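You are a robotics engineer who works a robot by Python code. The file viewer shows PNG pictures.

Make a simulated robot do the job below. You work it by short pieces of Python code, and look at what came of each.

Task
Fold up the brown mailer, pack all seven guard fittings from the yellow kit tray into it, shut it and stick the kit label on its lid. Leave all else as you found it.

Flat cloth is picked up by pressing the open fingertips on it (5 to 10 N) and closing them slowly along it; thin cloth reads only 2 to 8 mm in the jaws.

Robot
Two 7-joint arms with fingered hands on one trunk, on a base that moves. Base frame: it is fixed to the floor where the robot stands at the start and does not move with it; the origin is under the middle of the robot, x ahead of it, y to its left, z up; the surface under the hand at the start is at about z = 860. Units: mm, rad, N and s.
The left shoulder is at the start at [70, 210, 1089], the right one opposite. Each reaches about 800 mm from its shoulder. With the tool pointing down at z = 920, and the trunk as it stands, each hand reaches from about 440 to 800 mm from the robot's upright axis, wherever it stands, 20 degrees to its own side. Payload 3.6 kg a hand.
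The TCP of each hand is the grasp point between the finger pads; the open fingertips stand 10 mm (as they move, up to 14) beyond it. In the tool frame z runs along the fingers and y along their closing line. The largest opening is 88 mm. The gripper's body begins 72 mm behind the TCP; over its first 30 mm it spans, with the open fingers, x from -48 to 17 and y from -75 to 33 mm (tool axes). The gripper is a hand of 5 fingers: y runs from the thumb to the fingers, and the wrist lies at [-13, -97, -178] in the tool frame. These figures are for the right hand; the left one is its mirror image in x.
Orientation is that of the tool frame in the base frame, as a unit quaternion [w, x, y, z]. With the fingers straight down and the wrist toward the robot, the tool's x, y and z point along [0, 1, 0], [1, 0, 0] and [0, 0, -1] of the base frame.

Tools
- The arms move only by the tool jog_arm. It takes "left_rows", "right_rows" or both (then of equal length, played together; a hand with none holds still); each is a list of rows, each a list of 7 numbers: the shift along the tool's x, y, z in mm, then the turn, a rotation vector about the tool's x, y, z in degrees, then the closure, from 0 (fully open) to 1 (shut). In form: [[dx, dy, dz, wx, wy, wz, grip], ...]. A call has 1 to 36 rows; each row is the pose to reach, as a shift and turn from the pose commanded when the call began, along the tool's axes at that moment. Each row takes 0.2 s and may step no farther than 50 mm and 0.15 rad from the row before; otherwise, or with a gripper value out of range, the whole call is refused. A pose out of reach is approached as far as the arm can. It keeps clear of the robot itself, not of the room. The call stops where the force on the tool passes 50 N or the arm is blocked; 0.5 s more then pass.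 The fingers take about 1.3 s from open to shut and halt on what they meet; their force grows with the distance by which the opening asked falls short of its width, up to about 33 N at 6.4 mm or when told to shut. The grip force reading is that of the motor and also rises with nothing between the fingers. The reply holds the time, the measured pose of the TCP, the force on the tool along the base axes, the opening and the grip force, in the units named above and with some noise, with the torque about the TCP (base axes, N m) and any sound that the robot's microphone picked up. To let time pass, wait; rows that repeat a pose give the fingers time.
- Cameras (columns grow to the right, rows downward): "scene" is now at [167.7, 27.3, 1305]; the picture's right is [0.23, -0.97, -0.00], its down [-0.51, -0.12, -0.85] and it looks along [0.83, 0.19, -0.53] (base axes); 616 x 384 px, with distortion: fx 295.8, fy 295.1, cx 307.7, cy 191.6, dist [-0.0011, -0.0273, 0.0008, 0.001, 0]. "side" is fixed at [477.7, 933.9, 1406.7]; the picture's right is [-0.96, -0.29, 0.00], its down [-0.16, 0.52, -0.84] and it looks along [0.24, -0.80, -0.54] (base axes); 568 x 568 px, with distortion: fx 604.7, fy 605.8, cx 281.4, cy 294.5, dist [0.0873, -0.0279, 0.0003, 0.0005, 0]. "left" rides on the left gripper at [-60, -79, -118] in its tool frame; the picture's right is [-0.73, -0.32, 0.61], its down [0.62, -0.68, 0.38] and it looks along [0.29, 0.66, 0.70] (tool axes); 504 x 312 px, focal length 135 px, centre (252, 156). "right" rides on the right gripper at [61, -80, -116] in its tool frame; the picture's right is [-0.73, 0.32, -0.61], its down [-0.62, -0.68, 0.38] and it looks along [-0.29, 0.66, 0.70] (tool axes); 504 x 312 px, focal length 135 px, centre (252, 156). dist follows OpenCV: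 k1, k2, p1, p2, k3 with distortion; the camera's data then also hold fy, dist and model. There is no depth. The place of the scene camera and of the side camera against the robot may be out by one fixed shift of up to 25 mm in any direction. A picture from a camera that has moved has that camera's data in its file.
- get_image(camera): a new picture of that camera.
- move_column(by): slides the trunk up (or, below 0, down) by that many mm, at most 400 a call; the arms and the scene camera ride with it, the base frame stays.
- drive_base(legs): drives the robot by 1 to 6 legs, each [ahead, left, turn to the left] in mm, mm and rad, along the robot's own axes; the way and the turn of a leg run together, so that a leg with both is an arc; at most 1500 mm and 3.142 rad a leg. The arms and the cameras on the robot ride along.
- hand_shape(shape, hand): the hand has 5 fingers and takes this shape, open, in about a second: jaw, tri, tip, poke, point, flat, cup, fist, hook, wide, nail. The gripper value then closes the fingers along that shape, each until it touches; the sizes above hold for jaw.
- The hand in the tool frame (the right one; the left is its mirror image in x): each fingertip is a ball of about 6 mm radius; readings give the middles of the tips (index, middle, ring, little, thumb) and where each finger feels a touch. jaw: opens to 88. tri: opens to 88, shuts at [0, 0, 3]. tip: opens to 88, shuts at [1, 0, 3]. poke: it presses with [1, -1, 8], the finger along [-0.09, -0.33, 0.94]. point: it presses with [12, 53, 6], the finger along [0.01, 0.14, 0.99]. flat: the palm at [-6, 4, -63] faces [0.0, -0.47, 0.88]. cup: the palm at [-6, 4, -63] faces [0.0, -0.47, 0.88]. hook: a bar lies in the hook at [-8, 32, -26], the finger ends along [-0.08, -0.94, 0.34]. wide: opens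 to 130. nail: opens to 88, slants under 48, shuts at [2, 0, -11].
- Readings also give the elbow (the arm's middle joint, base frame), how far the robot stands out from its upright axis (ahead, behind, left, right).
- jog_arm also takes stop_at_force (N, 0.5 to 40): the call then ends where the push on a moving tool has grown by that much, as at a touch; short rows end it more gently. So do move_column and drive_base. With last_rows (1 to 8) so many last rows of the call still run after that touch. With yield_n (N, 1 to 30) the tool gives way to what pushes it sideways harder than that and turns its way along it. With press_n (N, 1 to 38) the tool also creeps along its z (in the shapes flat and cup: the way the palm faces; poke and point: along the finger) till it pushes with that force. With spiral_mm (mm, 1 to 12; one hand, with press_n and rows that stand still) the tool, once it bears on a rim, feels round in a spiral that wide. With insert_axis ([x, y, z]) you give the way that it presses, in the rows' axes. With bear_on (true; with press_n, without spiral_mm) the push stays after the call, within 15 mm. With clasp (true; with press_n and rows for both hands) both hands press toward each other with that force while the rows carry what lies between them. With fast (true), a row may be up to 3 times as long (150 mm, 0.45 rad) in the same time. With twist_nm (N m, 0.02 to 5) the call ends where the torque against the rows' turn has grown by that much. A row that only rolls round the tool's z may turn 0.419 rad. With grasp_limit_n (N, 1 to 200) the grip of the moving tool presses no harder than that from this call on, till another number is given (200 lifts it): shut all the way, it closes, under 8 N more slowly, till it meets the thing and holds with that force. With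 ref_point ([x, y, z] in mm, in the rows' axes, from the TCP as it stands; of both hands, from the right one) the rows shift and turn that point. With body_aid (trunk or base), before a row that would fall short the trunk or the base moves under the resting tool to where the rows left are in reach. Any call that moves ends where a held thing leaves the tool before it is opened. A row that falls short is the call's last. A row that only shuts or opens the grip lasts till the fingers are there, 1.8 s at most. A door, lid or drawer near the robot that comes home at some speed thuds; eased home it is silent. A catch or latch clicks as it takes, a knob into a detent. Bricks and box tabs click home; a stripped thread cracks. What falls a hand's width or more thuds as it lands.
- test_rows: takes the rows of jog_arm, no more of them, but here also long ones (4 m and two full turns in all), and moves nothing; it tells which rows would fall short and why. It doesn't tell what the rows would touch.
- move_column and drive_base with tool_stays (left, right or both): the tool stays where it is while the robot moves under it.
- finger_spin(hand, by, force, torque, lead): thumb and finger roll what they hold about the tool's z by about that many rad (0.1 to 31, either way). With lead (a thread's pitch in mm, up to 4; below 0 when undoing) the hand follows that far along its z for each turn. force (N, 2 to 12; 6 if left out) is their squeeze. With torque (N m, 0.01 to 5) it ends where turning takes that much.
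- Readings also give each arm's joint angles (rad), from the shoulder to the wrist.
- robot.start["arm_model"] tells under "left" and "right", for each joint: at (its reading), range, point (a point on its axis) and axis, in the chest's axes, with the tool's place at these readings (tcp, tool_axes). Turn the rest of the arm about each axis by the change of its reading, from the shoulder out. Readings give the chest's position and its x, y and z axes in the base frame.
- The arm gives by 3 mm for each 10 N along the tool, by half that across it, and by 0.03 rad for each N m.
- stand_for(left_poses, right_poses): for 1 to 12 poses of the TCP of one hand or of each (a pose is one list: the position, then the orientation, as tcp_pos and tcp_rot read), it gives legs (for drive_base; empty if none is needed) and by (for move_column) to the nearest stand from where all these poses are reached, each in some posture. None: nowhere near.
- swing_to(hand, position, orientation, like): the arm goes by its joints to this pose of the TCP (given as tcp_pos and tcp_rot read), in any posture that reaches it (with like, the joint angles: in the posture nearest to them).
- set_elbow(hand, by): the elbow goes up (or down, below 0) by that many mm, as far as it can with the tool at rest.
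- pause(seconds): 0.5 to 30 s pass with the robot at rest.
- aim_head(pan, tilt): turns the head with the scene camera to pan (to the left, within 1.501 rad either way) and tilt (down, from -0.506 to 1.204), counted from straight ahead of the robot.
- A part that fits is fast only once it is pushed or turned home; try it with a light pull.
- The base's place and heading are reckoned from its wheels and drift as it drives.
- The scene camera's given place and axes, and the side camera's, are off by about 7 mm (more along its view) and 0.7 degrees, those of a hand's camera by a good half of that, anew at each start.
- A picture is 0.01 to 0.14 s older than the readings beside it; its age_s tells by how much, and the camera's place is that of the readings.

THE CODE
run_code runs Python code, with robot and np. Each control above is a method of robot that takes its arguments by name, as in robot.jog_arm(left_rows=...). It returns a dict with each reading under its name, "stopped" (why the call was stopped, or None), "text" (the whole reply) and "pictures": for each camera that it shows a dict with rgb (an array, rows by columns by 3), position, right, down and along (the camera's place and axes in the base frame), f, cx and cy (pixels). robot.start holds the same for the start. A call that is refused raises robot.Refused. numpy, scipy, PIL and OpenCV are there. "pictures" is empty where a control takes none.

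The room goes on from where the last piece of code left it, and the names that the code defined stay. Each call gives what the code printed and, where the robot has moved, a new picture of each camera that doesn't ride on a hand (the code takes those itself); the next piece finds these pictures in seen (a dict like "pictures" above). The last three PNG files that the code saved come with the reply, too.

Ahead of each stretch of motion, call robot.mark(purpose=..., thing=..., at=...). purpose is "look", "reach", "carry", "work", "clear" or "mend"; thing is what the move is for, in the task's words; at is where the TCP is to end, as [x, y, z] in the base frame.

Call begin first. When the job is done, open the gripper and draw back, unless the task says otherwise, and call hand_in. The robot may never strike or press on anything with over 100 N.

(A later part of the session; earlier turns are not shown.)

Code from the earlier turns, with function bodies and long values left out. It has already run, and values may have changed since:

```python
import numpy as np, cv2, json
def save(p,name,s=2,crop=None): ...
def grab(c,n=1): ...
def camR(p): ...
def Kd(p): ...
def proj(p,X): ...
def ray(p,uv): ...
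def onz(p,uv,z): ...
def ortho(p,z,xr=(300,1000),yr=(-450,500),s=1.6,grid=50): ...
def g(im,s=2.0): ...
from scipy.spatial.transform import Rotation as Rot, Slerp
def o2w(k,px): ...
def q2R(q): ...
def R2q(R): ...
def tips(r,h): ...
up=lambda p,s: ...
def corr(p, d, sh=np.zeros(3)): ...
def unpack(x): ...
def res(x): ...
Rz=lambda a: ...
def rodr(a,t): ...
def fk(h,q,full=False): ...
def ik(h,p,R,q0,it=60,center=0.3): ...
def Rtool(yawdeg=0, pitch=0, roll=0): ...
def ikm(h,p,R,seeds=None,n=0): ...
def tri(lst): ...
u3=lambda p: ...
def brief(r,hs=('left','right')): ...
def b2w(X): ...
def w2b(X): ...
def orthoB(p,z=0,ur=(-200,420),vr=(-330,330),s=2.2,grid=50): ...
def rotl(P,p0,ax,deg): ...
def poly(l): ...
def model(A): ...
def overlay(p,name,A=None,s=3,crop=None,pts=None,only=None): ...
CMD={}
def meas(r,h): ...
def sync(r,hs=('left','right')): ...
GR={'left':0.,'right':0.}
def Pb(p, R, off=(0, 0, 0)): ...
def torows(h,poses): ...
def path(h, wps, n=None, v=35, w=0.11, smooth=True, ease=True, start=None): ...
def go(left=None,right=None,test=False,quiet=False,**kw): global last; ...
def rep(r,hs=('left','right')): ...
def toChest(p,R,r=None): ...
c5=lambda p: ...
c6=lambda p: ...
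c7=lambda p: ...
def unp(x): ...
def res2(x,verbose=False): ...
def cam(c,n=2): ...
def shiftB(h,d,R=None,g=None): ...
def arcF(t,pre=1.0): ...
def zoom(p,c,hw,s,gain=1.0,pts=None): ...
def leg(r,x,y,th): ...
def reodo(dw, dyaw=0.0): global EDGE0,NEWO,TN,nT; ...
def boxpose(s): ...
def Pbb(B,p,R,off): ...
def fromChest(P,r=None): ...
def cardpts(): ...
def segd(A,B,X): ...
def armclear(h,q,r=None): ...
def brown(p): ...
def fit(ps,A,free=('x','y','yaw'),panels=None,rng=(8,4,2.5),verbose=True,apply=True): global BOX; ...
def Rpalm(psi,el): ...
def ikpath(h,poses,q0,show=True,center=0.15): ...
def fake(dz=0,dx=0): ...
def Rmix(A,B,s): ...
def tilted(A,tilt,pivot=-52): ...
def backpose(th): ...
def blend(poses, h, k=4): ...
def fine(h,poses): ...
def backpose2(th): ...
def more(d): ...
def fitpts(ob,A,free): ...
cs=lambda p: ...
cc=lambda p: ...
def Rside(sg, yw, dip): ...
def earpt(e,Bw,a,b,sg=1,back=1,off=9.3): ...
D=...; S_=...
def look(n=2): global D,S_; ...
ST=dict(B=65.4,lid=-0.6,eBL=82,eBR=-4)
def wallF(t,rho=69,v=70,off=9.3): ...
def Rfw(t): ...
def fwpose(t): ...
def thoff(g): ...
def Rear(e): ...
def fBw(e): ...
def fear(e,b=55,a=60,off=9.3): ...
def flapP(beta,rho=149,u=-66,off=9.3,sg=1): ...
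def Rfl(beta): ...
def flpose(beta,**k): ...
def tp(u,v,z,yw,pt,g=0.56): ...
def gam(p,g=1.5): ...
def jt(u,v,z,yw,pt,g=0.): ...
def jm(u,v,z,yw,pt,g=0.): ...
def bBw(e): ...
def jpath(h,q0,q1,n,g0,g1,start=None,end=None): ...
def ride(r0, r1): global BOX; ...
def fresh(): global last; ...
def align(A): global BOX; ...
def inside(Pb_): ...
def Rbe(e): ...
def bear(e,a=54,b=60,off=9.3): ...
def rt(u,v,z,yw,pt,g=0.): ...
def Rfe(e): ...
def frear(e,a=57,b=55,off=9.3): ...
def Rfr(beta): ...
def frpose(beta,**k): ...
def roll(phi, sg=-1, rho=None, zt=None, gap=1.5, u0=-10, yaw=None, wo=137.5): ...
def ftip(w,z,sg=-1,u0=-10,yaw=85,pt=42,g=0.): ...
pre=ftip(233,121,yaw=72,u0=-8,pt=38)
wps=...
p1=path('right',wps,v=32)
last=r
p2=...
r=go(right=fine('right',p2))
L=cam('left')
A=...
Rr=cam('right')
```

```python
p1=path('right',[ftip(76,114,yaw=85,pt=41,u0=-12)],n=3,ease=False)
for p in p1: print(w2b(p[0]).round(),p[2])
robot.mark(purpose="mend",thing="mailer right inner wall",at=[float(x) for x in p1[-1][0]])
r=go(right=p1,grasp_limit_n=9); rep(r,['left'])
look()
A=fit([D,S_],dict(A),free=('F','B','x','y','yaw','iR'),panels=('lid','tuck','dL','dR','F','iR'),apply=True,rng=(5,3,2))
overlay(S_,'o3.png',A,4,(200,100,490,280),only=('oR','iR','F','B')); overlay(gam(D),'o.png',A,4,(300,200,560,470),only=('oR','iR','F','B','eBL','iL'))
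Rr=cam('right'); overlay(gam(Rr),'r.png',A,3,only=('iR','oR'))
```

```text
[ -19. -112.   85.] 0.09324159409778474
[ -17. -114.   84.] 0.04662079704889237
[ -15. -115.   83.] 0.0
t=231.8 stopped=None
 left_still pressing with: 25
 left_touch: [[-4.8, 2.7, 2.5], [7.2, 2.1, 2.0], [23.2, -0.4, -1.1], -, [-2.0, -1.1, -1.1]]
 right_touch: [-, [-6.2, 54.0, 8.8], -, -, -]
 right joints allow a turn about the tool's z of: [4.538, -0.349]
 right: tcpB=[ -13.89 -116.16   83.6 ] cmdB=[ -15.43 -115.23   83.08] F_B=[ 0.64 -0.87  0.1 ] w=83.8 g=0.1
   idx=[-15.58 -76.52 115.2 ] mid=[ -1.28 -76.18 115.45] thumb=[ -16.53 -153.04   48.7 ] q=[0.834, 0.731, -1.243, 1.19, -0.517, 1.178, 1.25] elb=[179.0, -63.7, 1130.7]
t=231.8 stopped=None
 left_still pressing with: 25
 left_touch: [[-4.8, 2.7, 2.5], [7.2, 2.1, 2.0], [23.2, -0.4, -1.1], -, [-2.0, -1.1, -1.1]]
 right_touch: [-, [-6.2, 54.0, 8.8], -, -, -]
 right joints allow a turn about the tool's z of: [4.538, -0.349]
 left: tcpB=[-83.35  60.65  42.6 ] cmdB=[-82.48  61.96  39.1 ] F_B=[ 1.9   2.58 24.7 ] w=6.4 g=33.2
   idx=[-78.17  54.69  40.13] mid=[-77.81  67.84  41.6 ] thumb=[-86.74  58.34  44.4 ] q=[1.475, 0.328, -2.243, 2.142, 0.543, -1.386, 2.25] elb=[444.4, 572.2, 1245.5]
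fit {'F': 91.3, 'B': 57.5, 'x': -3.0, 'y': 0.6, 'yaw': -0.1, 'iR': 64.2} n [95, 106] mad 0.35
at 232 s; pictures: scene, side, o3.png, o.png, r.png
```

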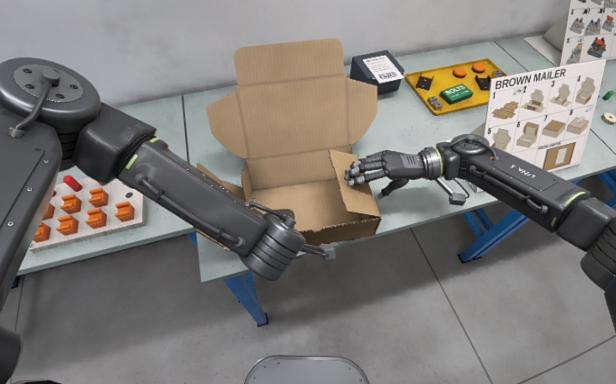

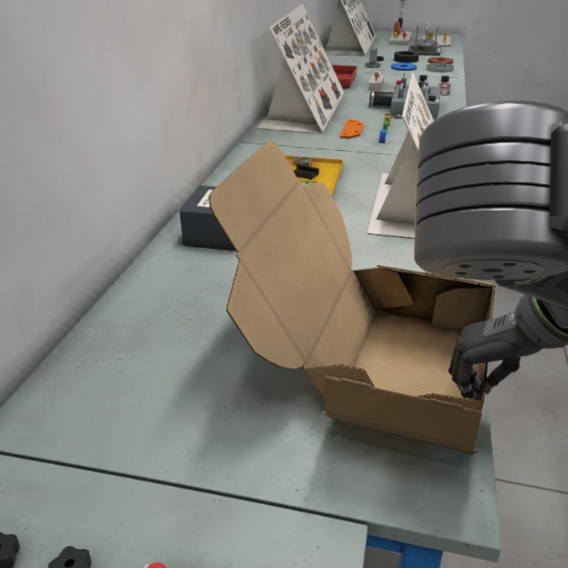

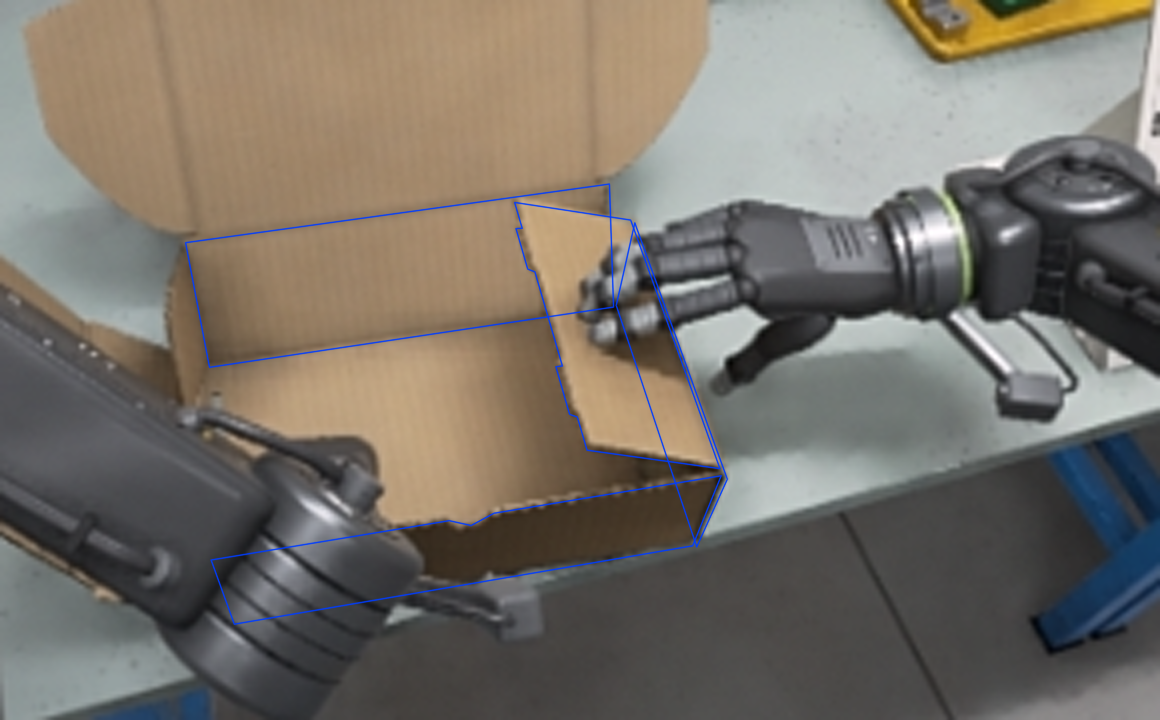

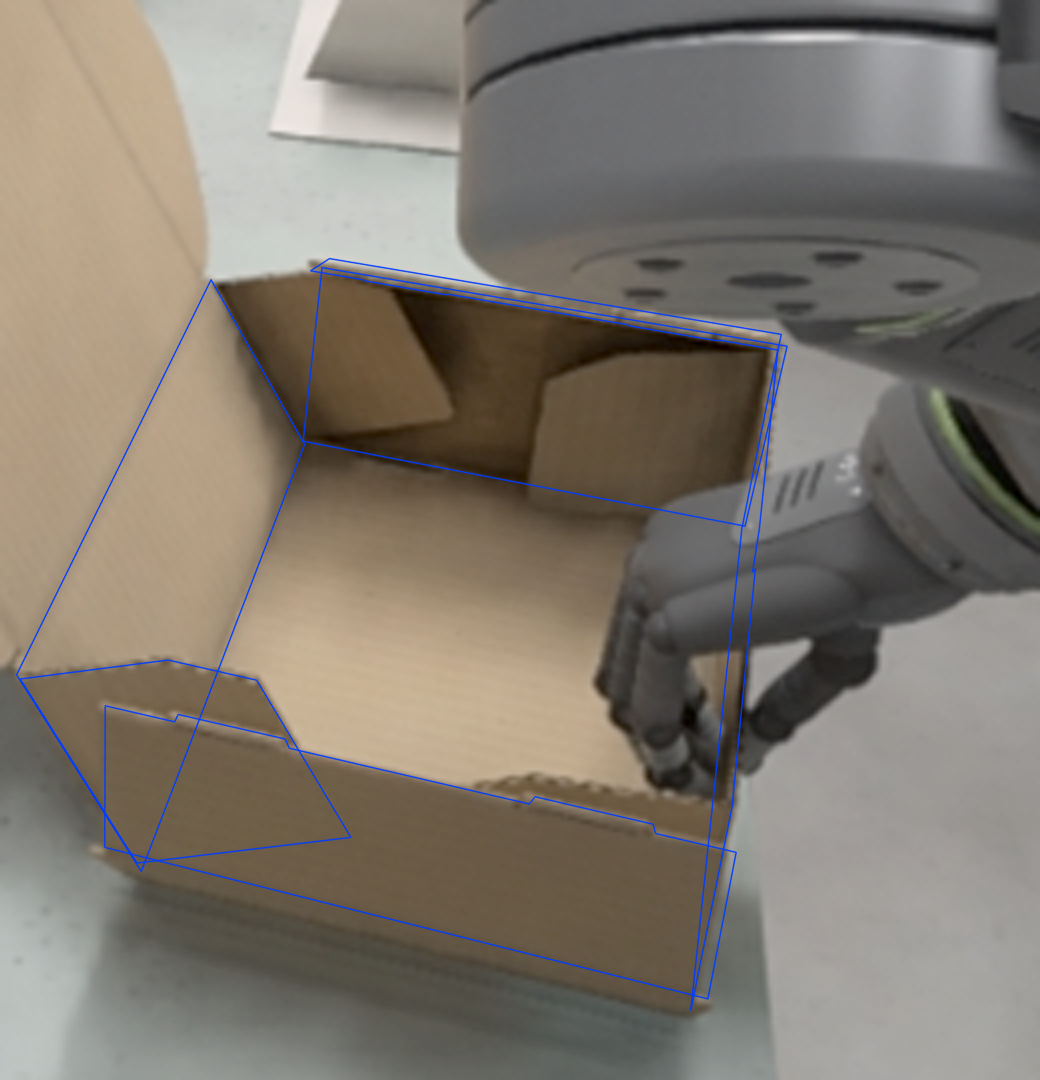

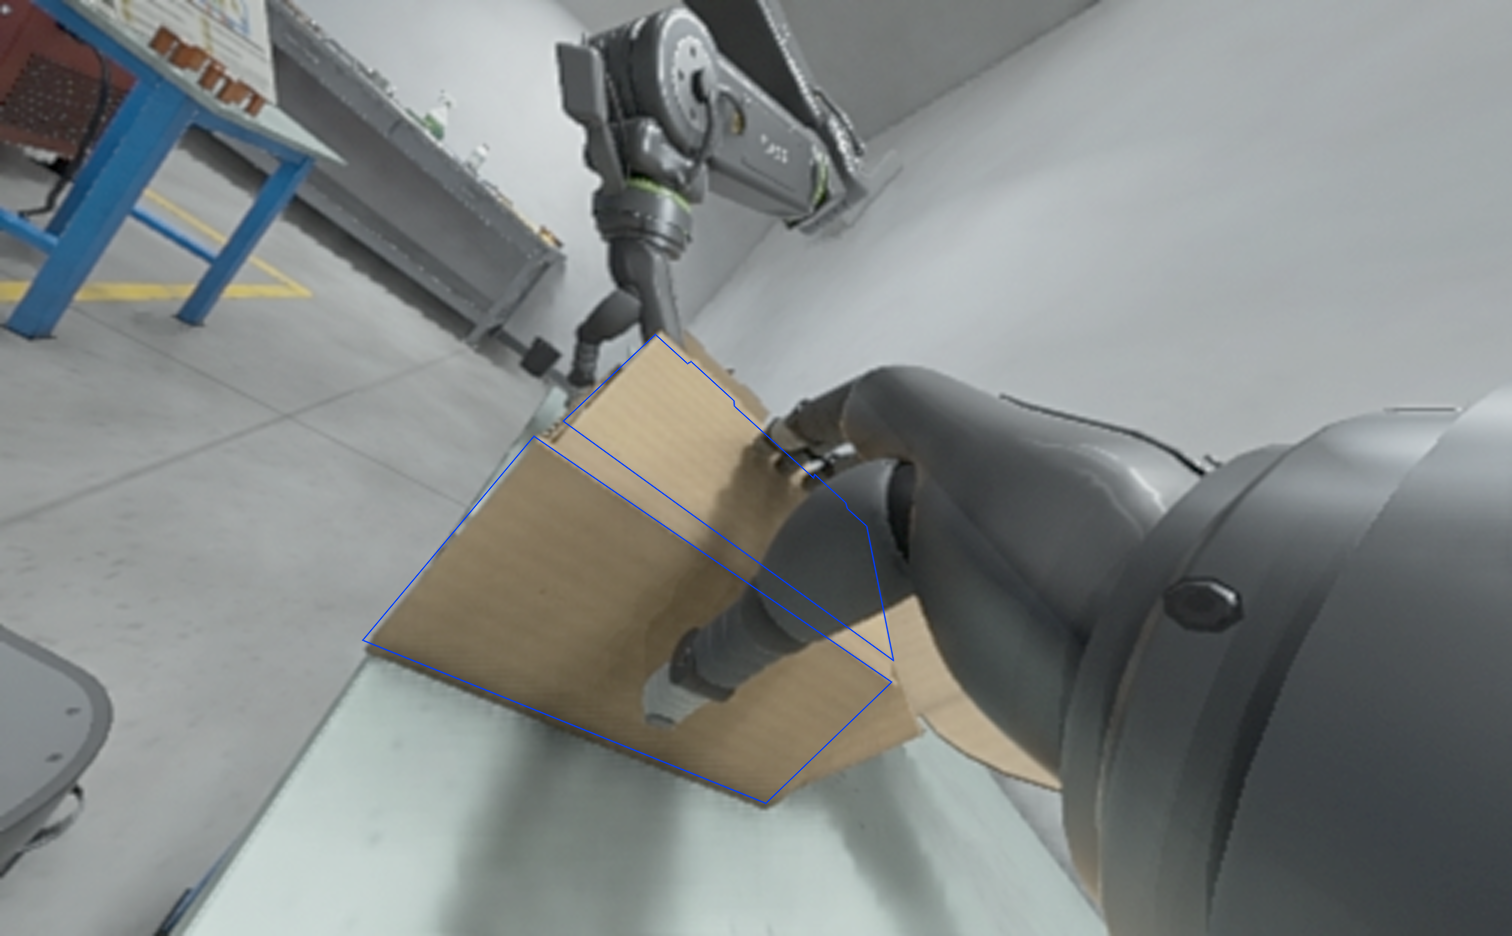

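```python
p1=path('right',[ftip(69,104,yaw=87,pt=38,u0=-12)],n=3,ease=False)
robot.mark(purpose="work",thing="mailer right inner wall",at=[float(x) for x in p1[-1][0]])
r=go(right=p1)
look()
A=fit([D,S_],dict(A,iR=75),free=('F','B','x','y','yaw','iR'),panels=('lid','tuck','dL','dR','F','iR'),apply=True,rng=(5,3,2))
overlay(gam(D),'o.png',A,4,(300,200,560,470),only=('oR','iR','F','B','eBL','iL'))
def blear(Bw,e,a=46,b=60,yaw=-82,g=0.55,lean=None):
    # left jaw pose for a pinch on the back-left ear; the hand turns with the wall
    c=earpt(e,Bw,a,b,1,1,0)
    lean=(Bw-88+14) if lean is None else lean
    R=Rot.from_rotvec([0,-np.radians(lean),0]).as_matrix()@Rtool(yaw,0)
    return (*Pb(c,R,[0,0,2]),g)
for Bw,e in((57.5,82),(73,86),(88,90)):
    p=blear(Bw,e); q,er,m,Pj=ik('left',*toChest(*p[:2]),last['left_joint angles'])
    print(Bw,w2b(p[0]).round(),q,round(er,1),round(m,2),'elb',w2b(fromChest(Pj[3])).round(),'wr',w2b(fromChest(Pj[5])).round(),'little',w2b(p[0]+p[1]@[44,15,-15]).round(),'body',w2b(p[0]+p[1]@[48,0,-80]).round())
```

```text
t=233.1 stopped=None
 left_still pressing with: 25
 left_touch: [[-3.8, 3.1, 1.6], [6.9, 1.7, 1.3], [22.0, 0.2, 0.6], -, [-1.4, -0.4, -0.5]]
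 right_touch: [[6.0, 47.2, 7.1], [-7.4, 53.4, 8.5], -, -, -]
 right joints allow a turn about the tool's z of: [4.538, -0.349]
 right: tcpB=[ -11.19 -111.39   77.6 ] cmdB=[ -14.14 -109.88   75.19] F_B=[ 1.52 -2.84  4.6 ] w=79.6 g=0.1
   idx=[-14.06 -71.56 106.51] mid=[  0.53 -70.37 107.53] thumb=[ -13.06 -149.99   45.86] q=[0.86, 0.716, -1.274, 1.19, -0.562, 1.173, 1.271] elb=[188.4, -64.0, 1134.7]
fit {'F': 91.0, 'B': 58.7, 'x': 0.0, 'y': 0.2, 'yaw': -0.0, 'iR': 48.8} n [77, 104] mad 0.3
57.5 [ 57. 133.  71.] [ 1.47  0.71 -2.04  1.4  -0.77  0.75  2.2 ] 0.0 0.52 elb [-70. 409. 391.] wr [107. 230. 242.] little [105. 124.  73.] body [125. 140. 134.]
73 [ 38. 129.  62.] [ 1.76  0.63 -2.52  1.71 -0.46  0.2   1.92] 0.0 0.05 elb [-63. 395. 456.] wr [ 40. 226. 240.] little [ 84. 120.  76.] body [ 87. 135. 141.]
88 [ 23. 125.  49.] [ 1.61  0.77 -2.35  1.91  0.42 -0.25  0.71] 0.0 0.21 elb [-79. 430. 418.] wr [-21. 222. 221.] little [ 64. 116.  74.] body [ 50. 131. 138.]
at 233 s; pictures: scene, side, o.png
```

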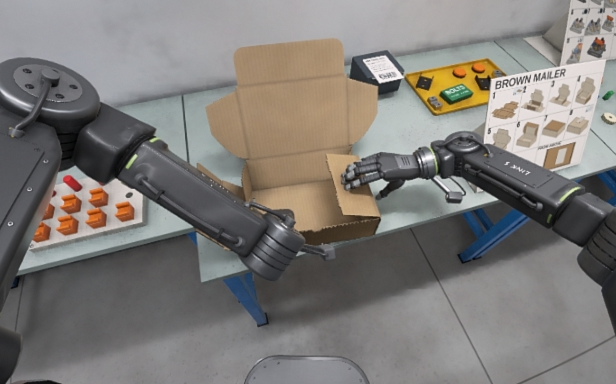

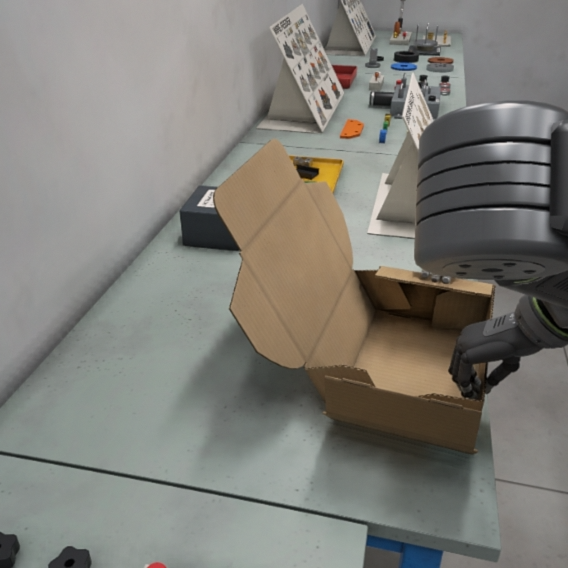

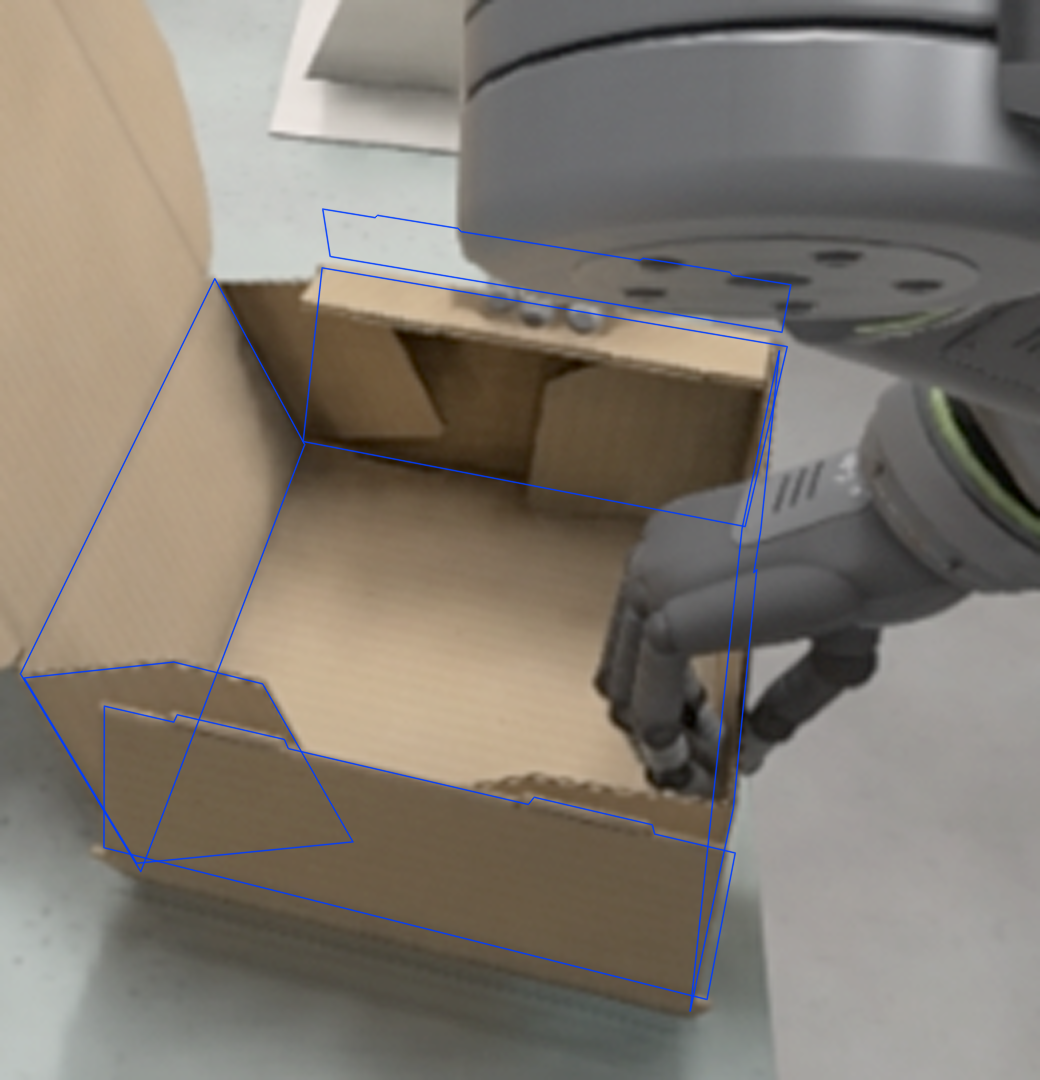

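```python
def blear(Bw,e=100,a=47,b=60,yaw=-78,g=0.55,lean=10,pt=-4,up_=0):
    c=earpt(e,Bw,a,b,1,1,0)+[0,0,up_]
    R=Rot.from_rotvec([0,-np.radians(lean),0]).as_matrix()@Rtool(yaw,pt)
    return (*Pb(c,R,[0,0,2]),g)
pl,Rl=CMD['left']
wps=[(pl+[0,0,9],Rl,0.8),(*Pb([-74,60,100],Rtool(-8,-2)),0.55),(*Pb([-5,85,128],Rot.from_rotvec([0,-0.15,0]).as_matrix()@Rtool(-45,-3)),0.45),blear(58.5,92,up_=48,g=0.45,lean=8),blear(58.5,92,g=0.45,lean=8)]
p1=path('left',wps,v=32,w=0.13)
for p in p1: print(w2b(p[0]+p[1]@[9,50-44*p[2],2.5]).round(),w2b(p[0]+p[1]@[36,48-40*p[2],-12]).round(),w2b(p[0]+p[1]@[0,-50+44*p[2],1]).round(),round(p[2],2))
p2=[blear(t,100,g=1,lean=np.interp(t,[58.5,88],[8,20])) for t in(58.5,62,68,75,81,86,88)]
go(left=fine('left',p1+p2),test=True)
qs=ikpath('left',(p1+p2)[::3],last['left_joint angles'])
```

```text
[-70.  69.  37.] [-64.  95.  52.] [-89.  62.  40.] 0.93
[-64.  68.  45.] [-59.  95.  60.] [-95.  63.  49.] 0.79
[-55.  66.  79.] [-50.  93.  94.] [-99.  63.  83.] 0.64
[-45.  64. 100.] [-39.  91. 115.] [-98.  65. 103.] 0.54
[-34.  63. 110.] [-26.  89. 125.] [-88.  71. 111.] 0.52
[-20.  64. 117.] [ -9.  88. 133.] [-74.  79. 118.] 0.51
[ -5.  66. 123.] [  9.  88. 139.] [-58.  88. 122.] 0.49
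[ 11.  68. 127.] [ 26.  89. 143.] [-41.  98. 125.] 0.47
[ 24.  70. 128.] [ 41.  89. 145.] [-25. 107. 125.] 0.45
[ 37.  76. 127.] [ 57.  91. 145.] [ -7. 118. 126.] 0.45
[ 52.  83. 126.] [ 73.  96. 143.] [ 14. 131. 125.] 0.45
[ 64.  91. 123.] [ 87. 100. 141.] [ 32. 142. 124.] 0.45
[ 71.  95. 120.] [ 95. 101. 138.] [ 45. 150. 122.] 0.45
[ 71.  95. 110.] [ 95. 100. 128.] [ 49. 152. 113.] 0.45
[71. 95. 83.] [ 95. 100. 101.] [ 49. 152.  86.] 0.45
[71. 95. 69.] [ 95. 100.  87.] [ 49. 152.  72.] 0.45
every row is in reach
left fingertips at the last pose, as now bent (base frame): [[500.0, 377.0, 903.0], [511.0, 380.0, 908.0], [525.0, 384.0, 914.0], [533.0, 385.0, 929.0], [500.0, 387.0, 907.0]]
[ 1.5   0.31 -2.28  2.13  0.55 -1.35  2.28] 0.0 0.06 elb [-43. 293. 391.] wr [-163.   84.  224.]
[ 1.73  0.3  -2.29  2.27  0.66 -1.32  2.28] 0.0 0.1 elb [-42. 291. 459.] wr [-160.   89.  284.]
[ 1.77  0.52 -2.29  2.27  0.5  -1.09  1.82] 0.0 0.24 elb [-52. 358. 467.] wr [-120.  128.  300.]
[ 1.78  0.72 -2.29  2.15  0.54 -0.7   1.25] 0.0 0.28 elb [-72. 415. 463.] wr [-57. 171. 302.]
[ 1.98  0.61 -2.56  1.91  1.1  -0.17  0.49] 14.2 0.01 elb [-72. 391. 511.] wr [ 17. 202. 306.]
[ 1.8   0.61 -2.51  1.79  1.17 -0.15  0.29] 0.0 0.06 elb [-62. 389. 466.] wr [ 24. 207. 254.]
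[ 1.51  0.79 -2.11  1.86  0.95 -0.43  0.22] 0.0 0.46 elb [-81. 433. 400.] wr [  1. 199. 245.]
[ 1.25  0.87 -1.88  1.97  0.55 -0.58  0.36] 0.0 0.55 elb [-104.  454.  352.] wr [-40. 199. 224.]
at 235 s; pictures: scene, side
```

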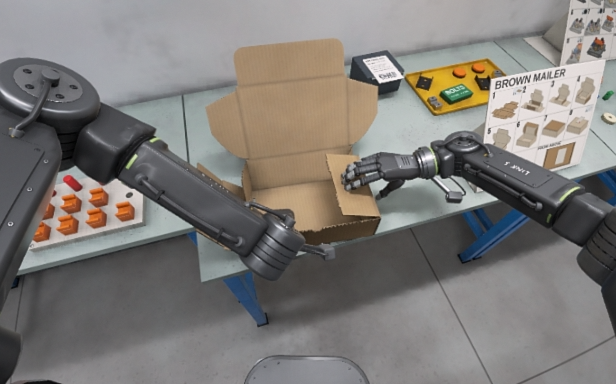

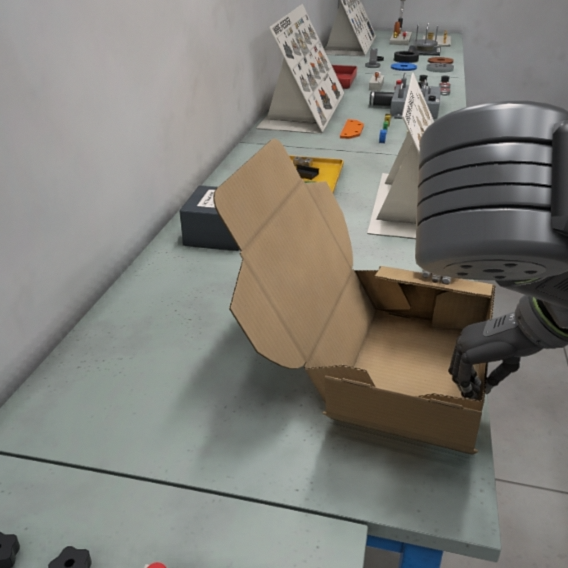

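```python
wps=[(pl+[0,0,14],Rl,0.7)]+wps[1:]
st=(pl+[0,0,3.5],Rl,0.82)
p1=[st]+path('left',wps,v=32,w=0.13,start=st)
robot.mark(purpose="reach",thing="mailer back-left ear",at=[float(x) for x in p1[-1][0]])
r=go(left=fine('left',p1)); rep(r,['right'])
look()
A=fit([D,S_],dict(A,F=87,iR=74),free=('F','B','x','y','yaw'),panels=('lid','tuck','dL','dR','F','iR'),apply=True,rng=(6,3,2))
overlay(S_,'o3.png',A,4,(170,100,460,280),only=('oR','iR','F','B','eBL')); overlay(gam(D),'o.png',A,4,(280,200,540,470),only=('oR','iR','F','B','eBL','iL'))
L=cam('left'); overlay(gam(L),'l.png',A,3,only=('iR','oR','eBL','F'))
```

```text
t=240.2 stopped=None
 right_touch: [[5.5, 43.7, 6.9], -, -, -, -]
 left joints allow a turn about the tool's z of: [0.0, -2.618]
 left: tcpB=[ 54.14 123.19  64.4 ] cmdB=[ 55.18 122.27  71.88] F_B=[0.79 0.33 0.3 ] w=47.5 g=0.1
   idx=[56.43 92.23 59.23] mid=[69.38 95.98 62.05] thumb=[ 47.19 153.36  63.91] q=[1.703, 0.695, -2.367, 1.805, 1.204, -0.258, 0.164] elb=[425.4, 683.9, 1304.5]
t=240.2 stopped=None
 right_touch: [[5.5, 43.7, 6.9], -, -, -, -]
 left joints allow a turn about the tool's z of: [0.0, -2.618]
 right: tcpB=[ -11.65 -111.55   76.1 ] cmdB=[ -14.1  -110.12   75.19] F_B=[-0.18 -0.41  5.7 ] w=80.5 g=0.1
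   idx=[-13.89 -73.36 102.33] mid=[ -0.73 -70.47 104.43] thumb=[ -13.33 -150.24   44.46] q=[0.876, 0.721, -1.306, 1.194, -0.541, 1.169, 1.258] elb=[185.1, -61.9, 1139.1]
fit {'F': 90.2, 'B': 59.3, 'x': 0.6, 'y': -0.0, 'yaw': 0.0} n [86, 113] mad 0.38
at 243 s; pictures: scene, side, o3.png, o.png, l.png
```

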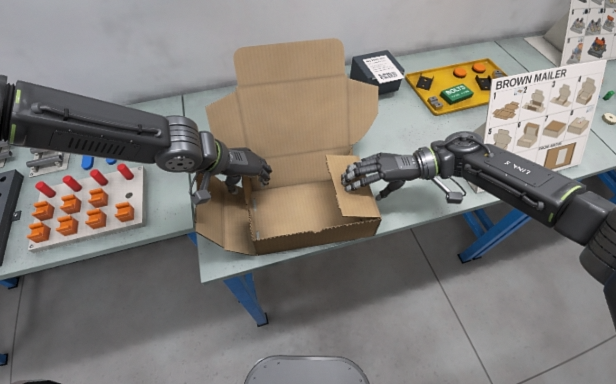

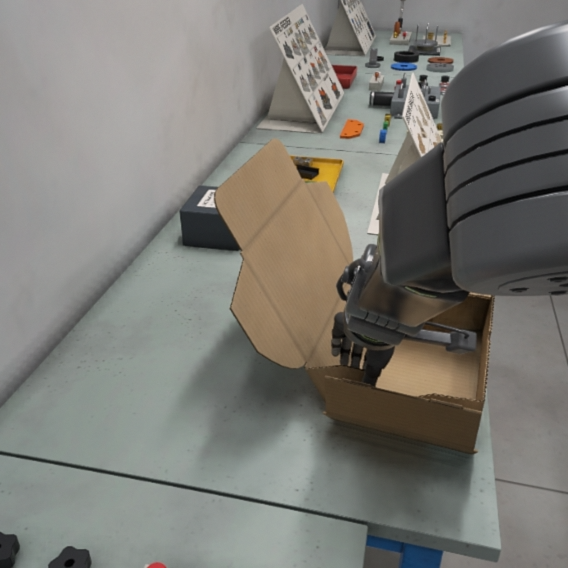

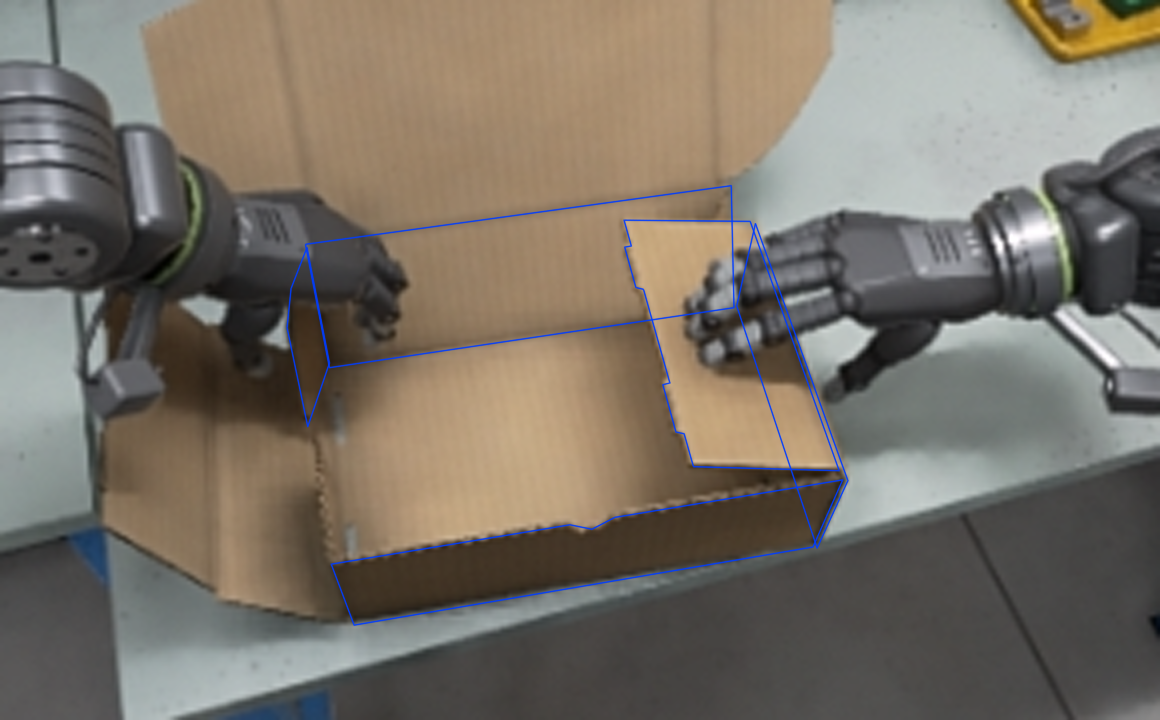

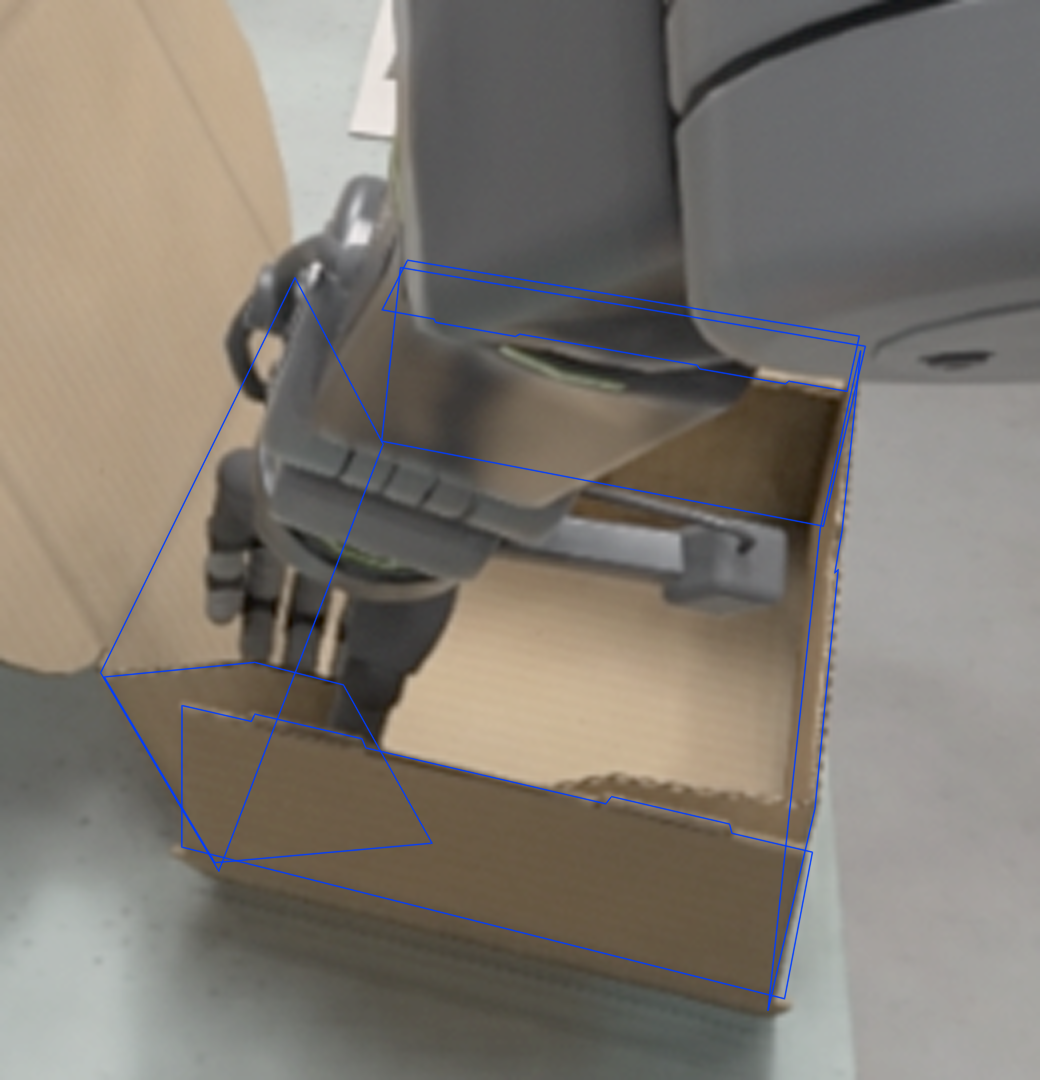

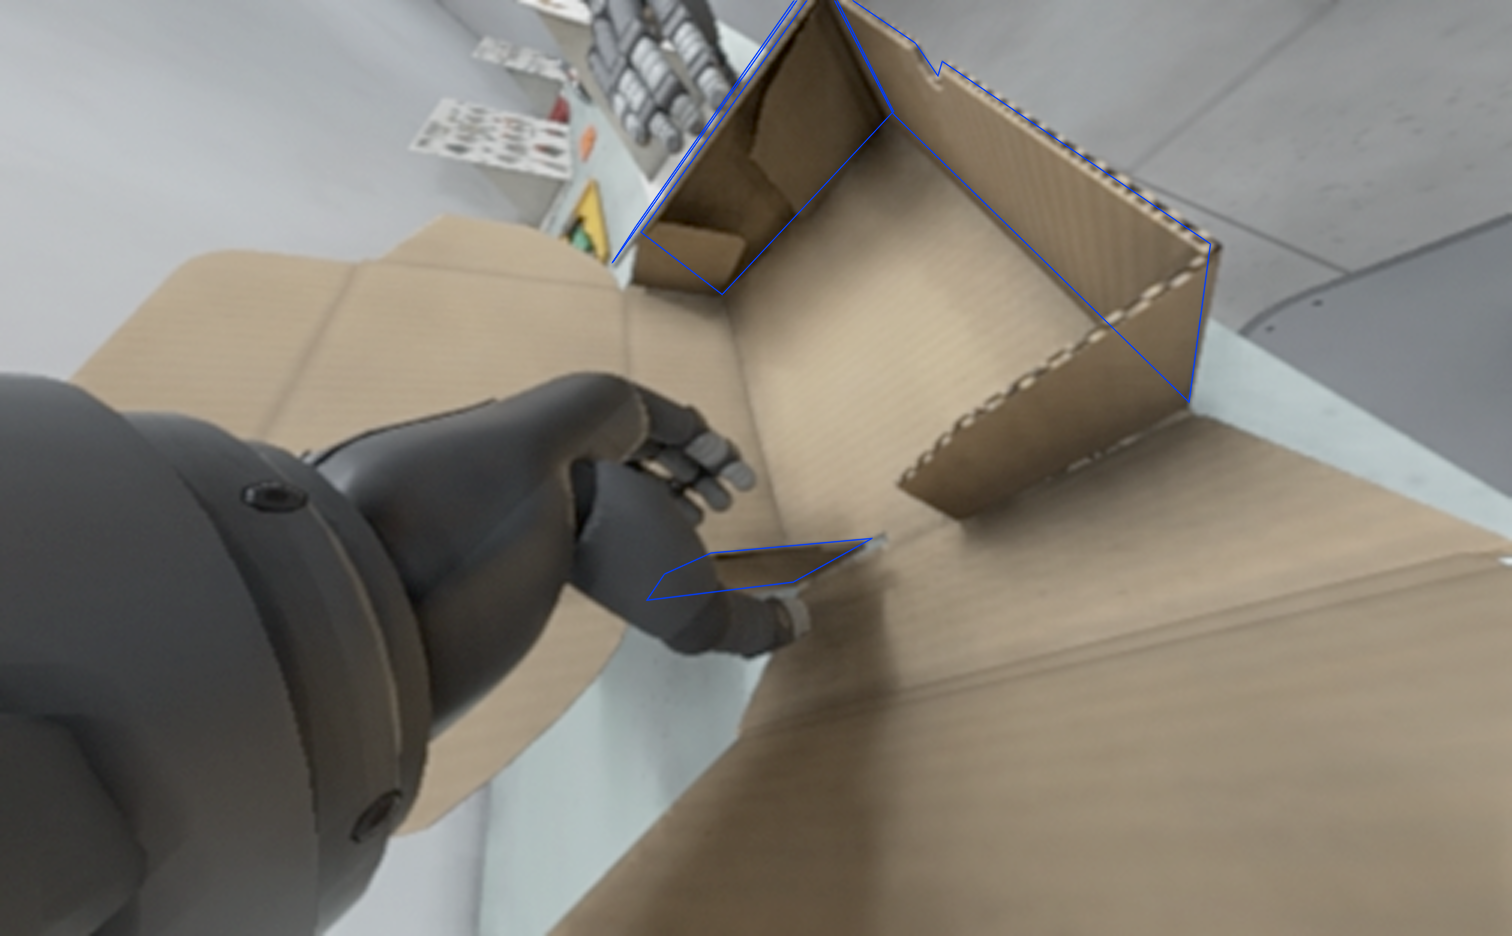

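```python
sync(r,['left']); ST.update(F=90.2,B=59.3)
kw=dict(a=41,b=57)
pa=[blear(59.3,96,g=0.75,lean=8,**kw),blear(59.3,100,g=1,lean=8,**kw),blear(59.3,100,g=1,lean=8,**kw)]
p2=[blear(t,100,g=1,lean=np.interp(t,[59.3,88],[8,21]),**kw) for t in(61,65,70,75,80,84,87,88)]
go(left=pa+p2,test=True)
robot.mark(purpose="work",thing="mailer back wall",at=[float(x) for x in p2[-1][0]])
r=go(left=pa+[pa[-1]],grasp_limit_n=12)
if not r['stopped']:
    r=go(left=p2); rep(r,['right'])
look()
A=fit([D,S_],dict(A,B=86),free=('F','B','x','y','yaw'),panels=('lid','tuck','dL','dR','F','iR'),apply=True,rng=(12,6,3,2))
overlay(S_,'o3.png',A,4,(170,60,460,280),only=('oR','iR','F','B','eBL','lid')); overlay(gam(D),'o.png',A,3,(280,120,560,470),only=('oR','iR','F','B','eBL','iL','lid'))
L=cam('left'); overlay(gam(L),'l.png',A,3,only=('iR','oR','eBL','F'))
```

```text
every row is in reach
left fingertips at the last pose, as now bent (base frame): [[509.0, 353.0, 904.0], [522.0, 355.0, 909.0], [534.0, 357.0, 916.0], [542.0, 357.0, 930.0], [503.0, 413.0, 906.0]]
t=245.9 stopped=None
 left_mean force: [-0.21, -0.3, 0.36]
 right_mean force: [0.28, -0.3, 6.22]
 right_touch: [[5.5, 43.0, 6.6], -, -, -, -]
 left joints allow a turn about the tool's z of: [0.0, -1.222]
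 left: tcpB=[ 52.84 115.49  65.  ] cmdB=[ 54.42 114.47  64.39] F_B=[-0.3  -0.01 -0.2 ] w=19.1 g=0.1
   idx=[ 50.71 101.17  60.85] mid=[ 65.36 106.03  63.06] thumb=[ 49.49 132.83  64.03] q=[1.648, 0.705, -2.29, 1.796, 1.189, -0.305, 0.141] elb=[427.4, 684.9, 1293.9]
t=248.2 stopped=None
 left_touch: [[-5.2, -3.7, 1.9], [9.1, -1.6, 3.1], [24.2, -1.9, -0.1], [36.1, 0.2, -10.1], [-0.4, -5.6, 2.0]]
 right_touch: [[5.0, 41.0, 8.7], -, -, -, -]
 left joints allow a turn about the tool's z of: [0.524, -1.92]
 left: tcpB=[ 24.27 114.36  45.9 ] cmdB=[ 26.64 114.47  43.31] F_B=[-0.62 -1.93  3.5 ] w=0.5 g=12.0
   idx=[ 19.95 112.77  41.84] mid=[ 32.82 113.66  45.7 ] thumb=[ 24.11 124.03  43.33] q=[1.253, 0.862, -1.929, 1.976, 0.421, -0.571, 0.459] elb=[392.4, 728.2, 1215.8]
t=248.2 stopped=None
 left_touch: [[-5.2, -3.7, 1.9], [9.1, -1.6, 3.1], [24.2, -1.9, -0.1], [36.1, 0.2, -10.1], [-0.4, -5.6, 2.0]]
 right_touch: [[5.0, 41.0, 8.7], -, -, -, -]
 left joints allow a turn about the tool's z of: [0.524, -1.92]
 right: tcpB=[ -12.9  -111.04   75.  ] cmdB=[ -14.73 -110.09   75.19] F_B=[ 0.96 -1.36  1.4 ] w=80.1 g=0.1
   idx=[-15.61 -73.88  98.02] mid=[ -1.88 -69.87 103.17] thumb=[ -15.22 -150.66   42.47] q=[0.873, 0.712, -1.307, 1.18, -0.545, 1.169, 1.251] elb=[188.8, -62.8, 1142.9]
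fit {'F': 81.3, 'B': 82.2, 'x': -0.8, 'y': 0.7, 'yaw': 1.4} n [99, 109] mad 0.36
at 251 s; pictures: scene, side, o3.png, o.png, l.png
```

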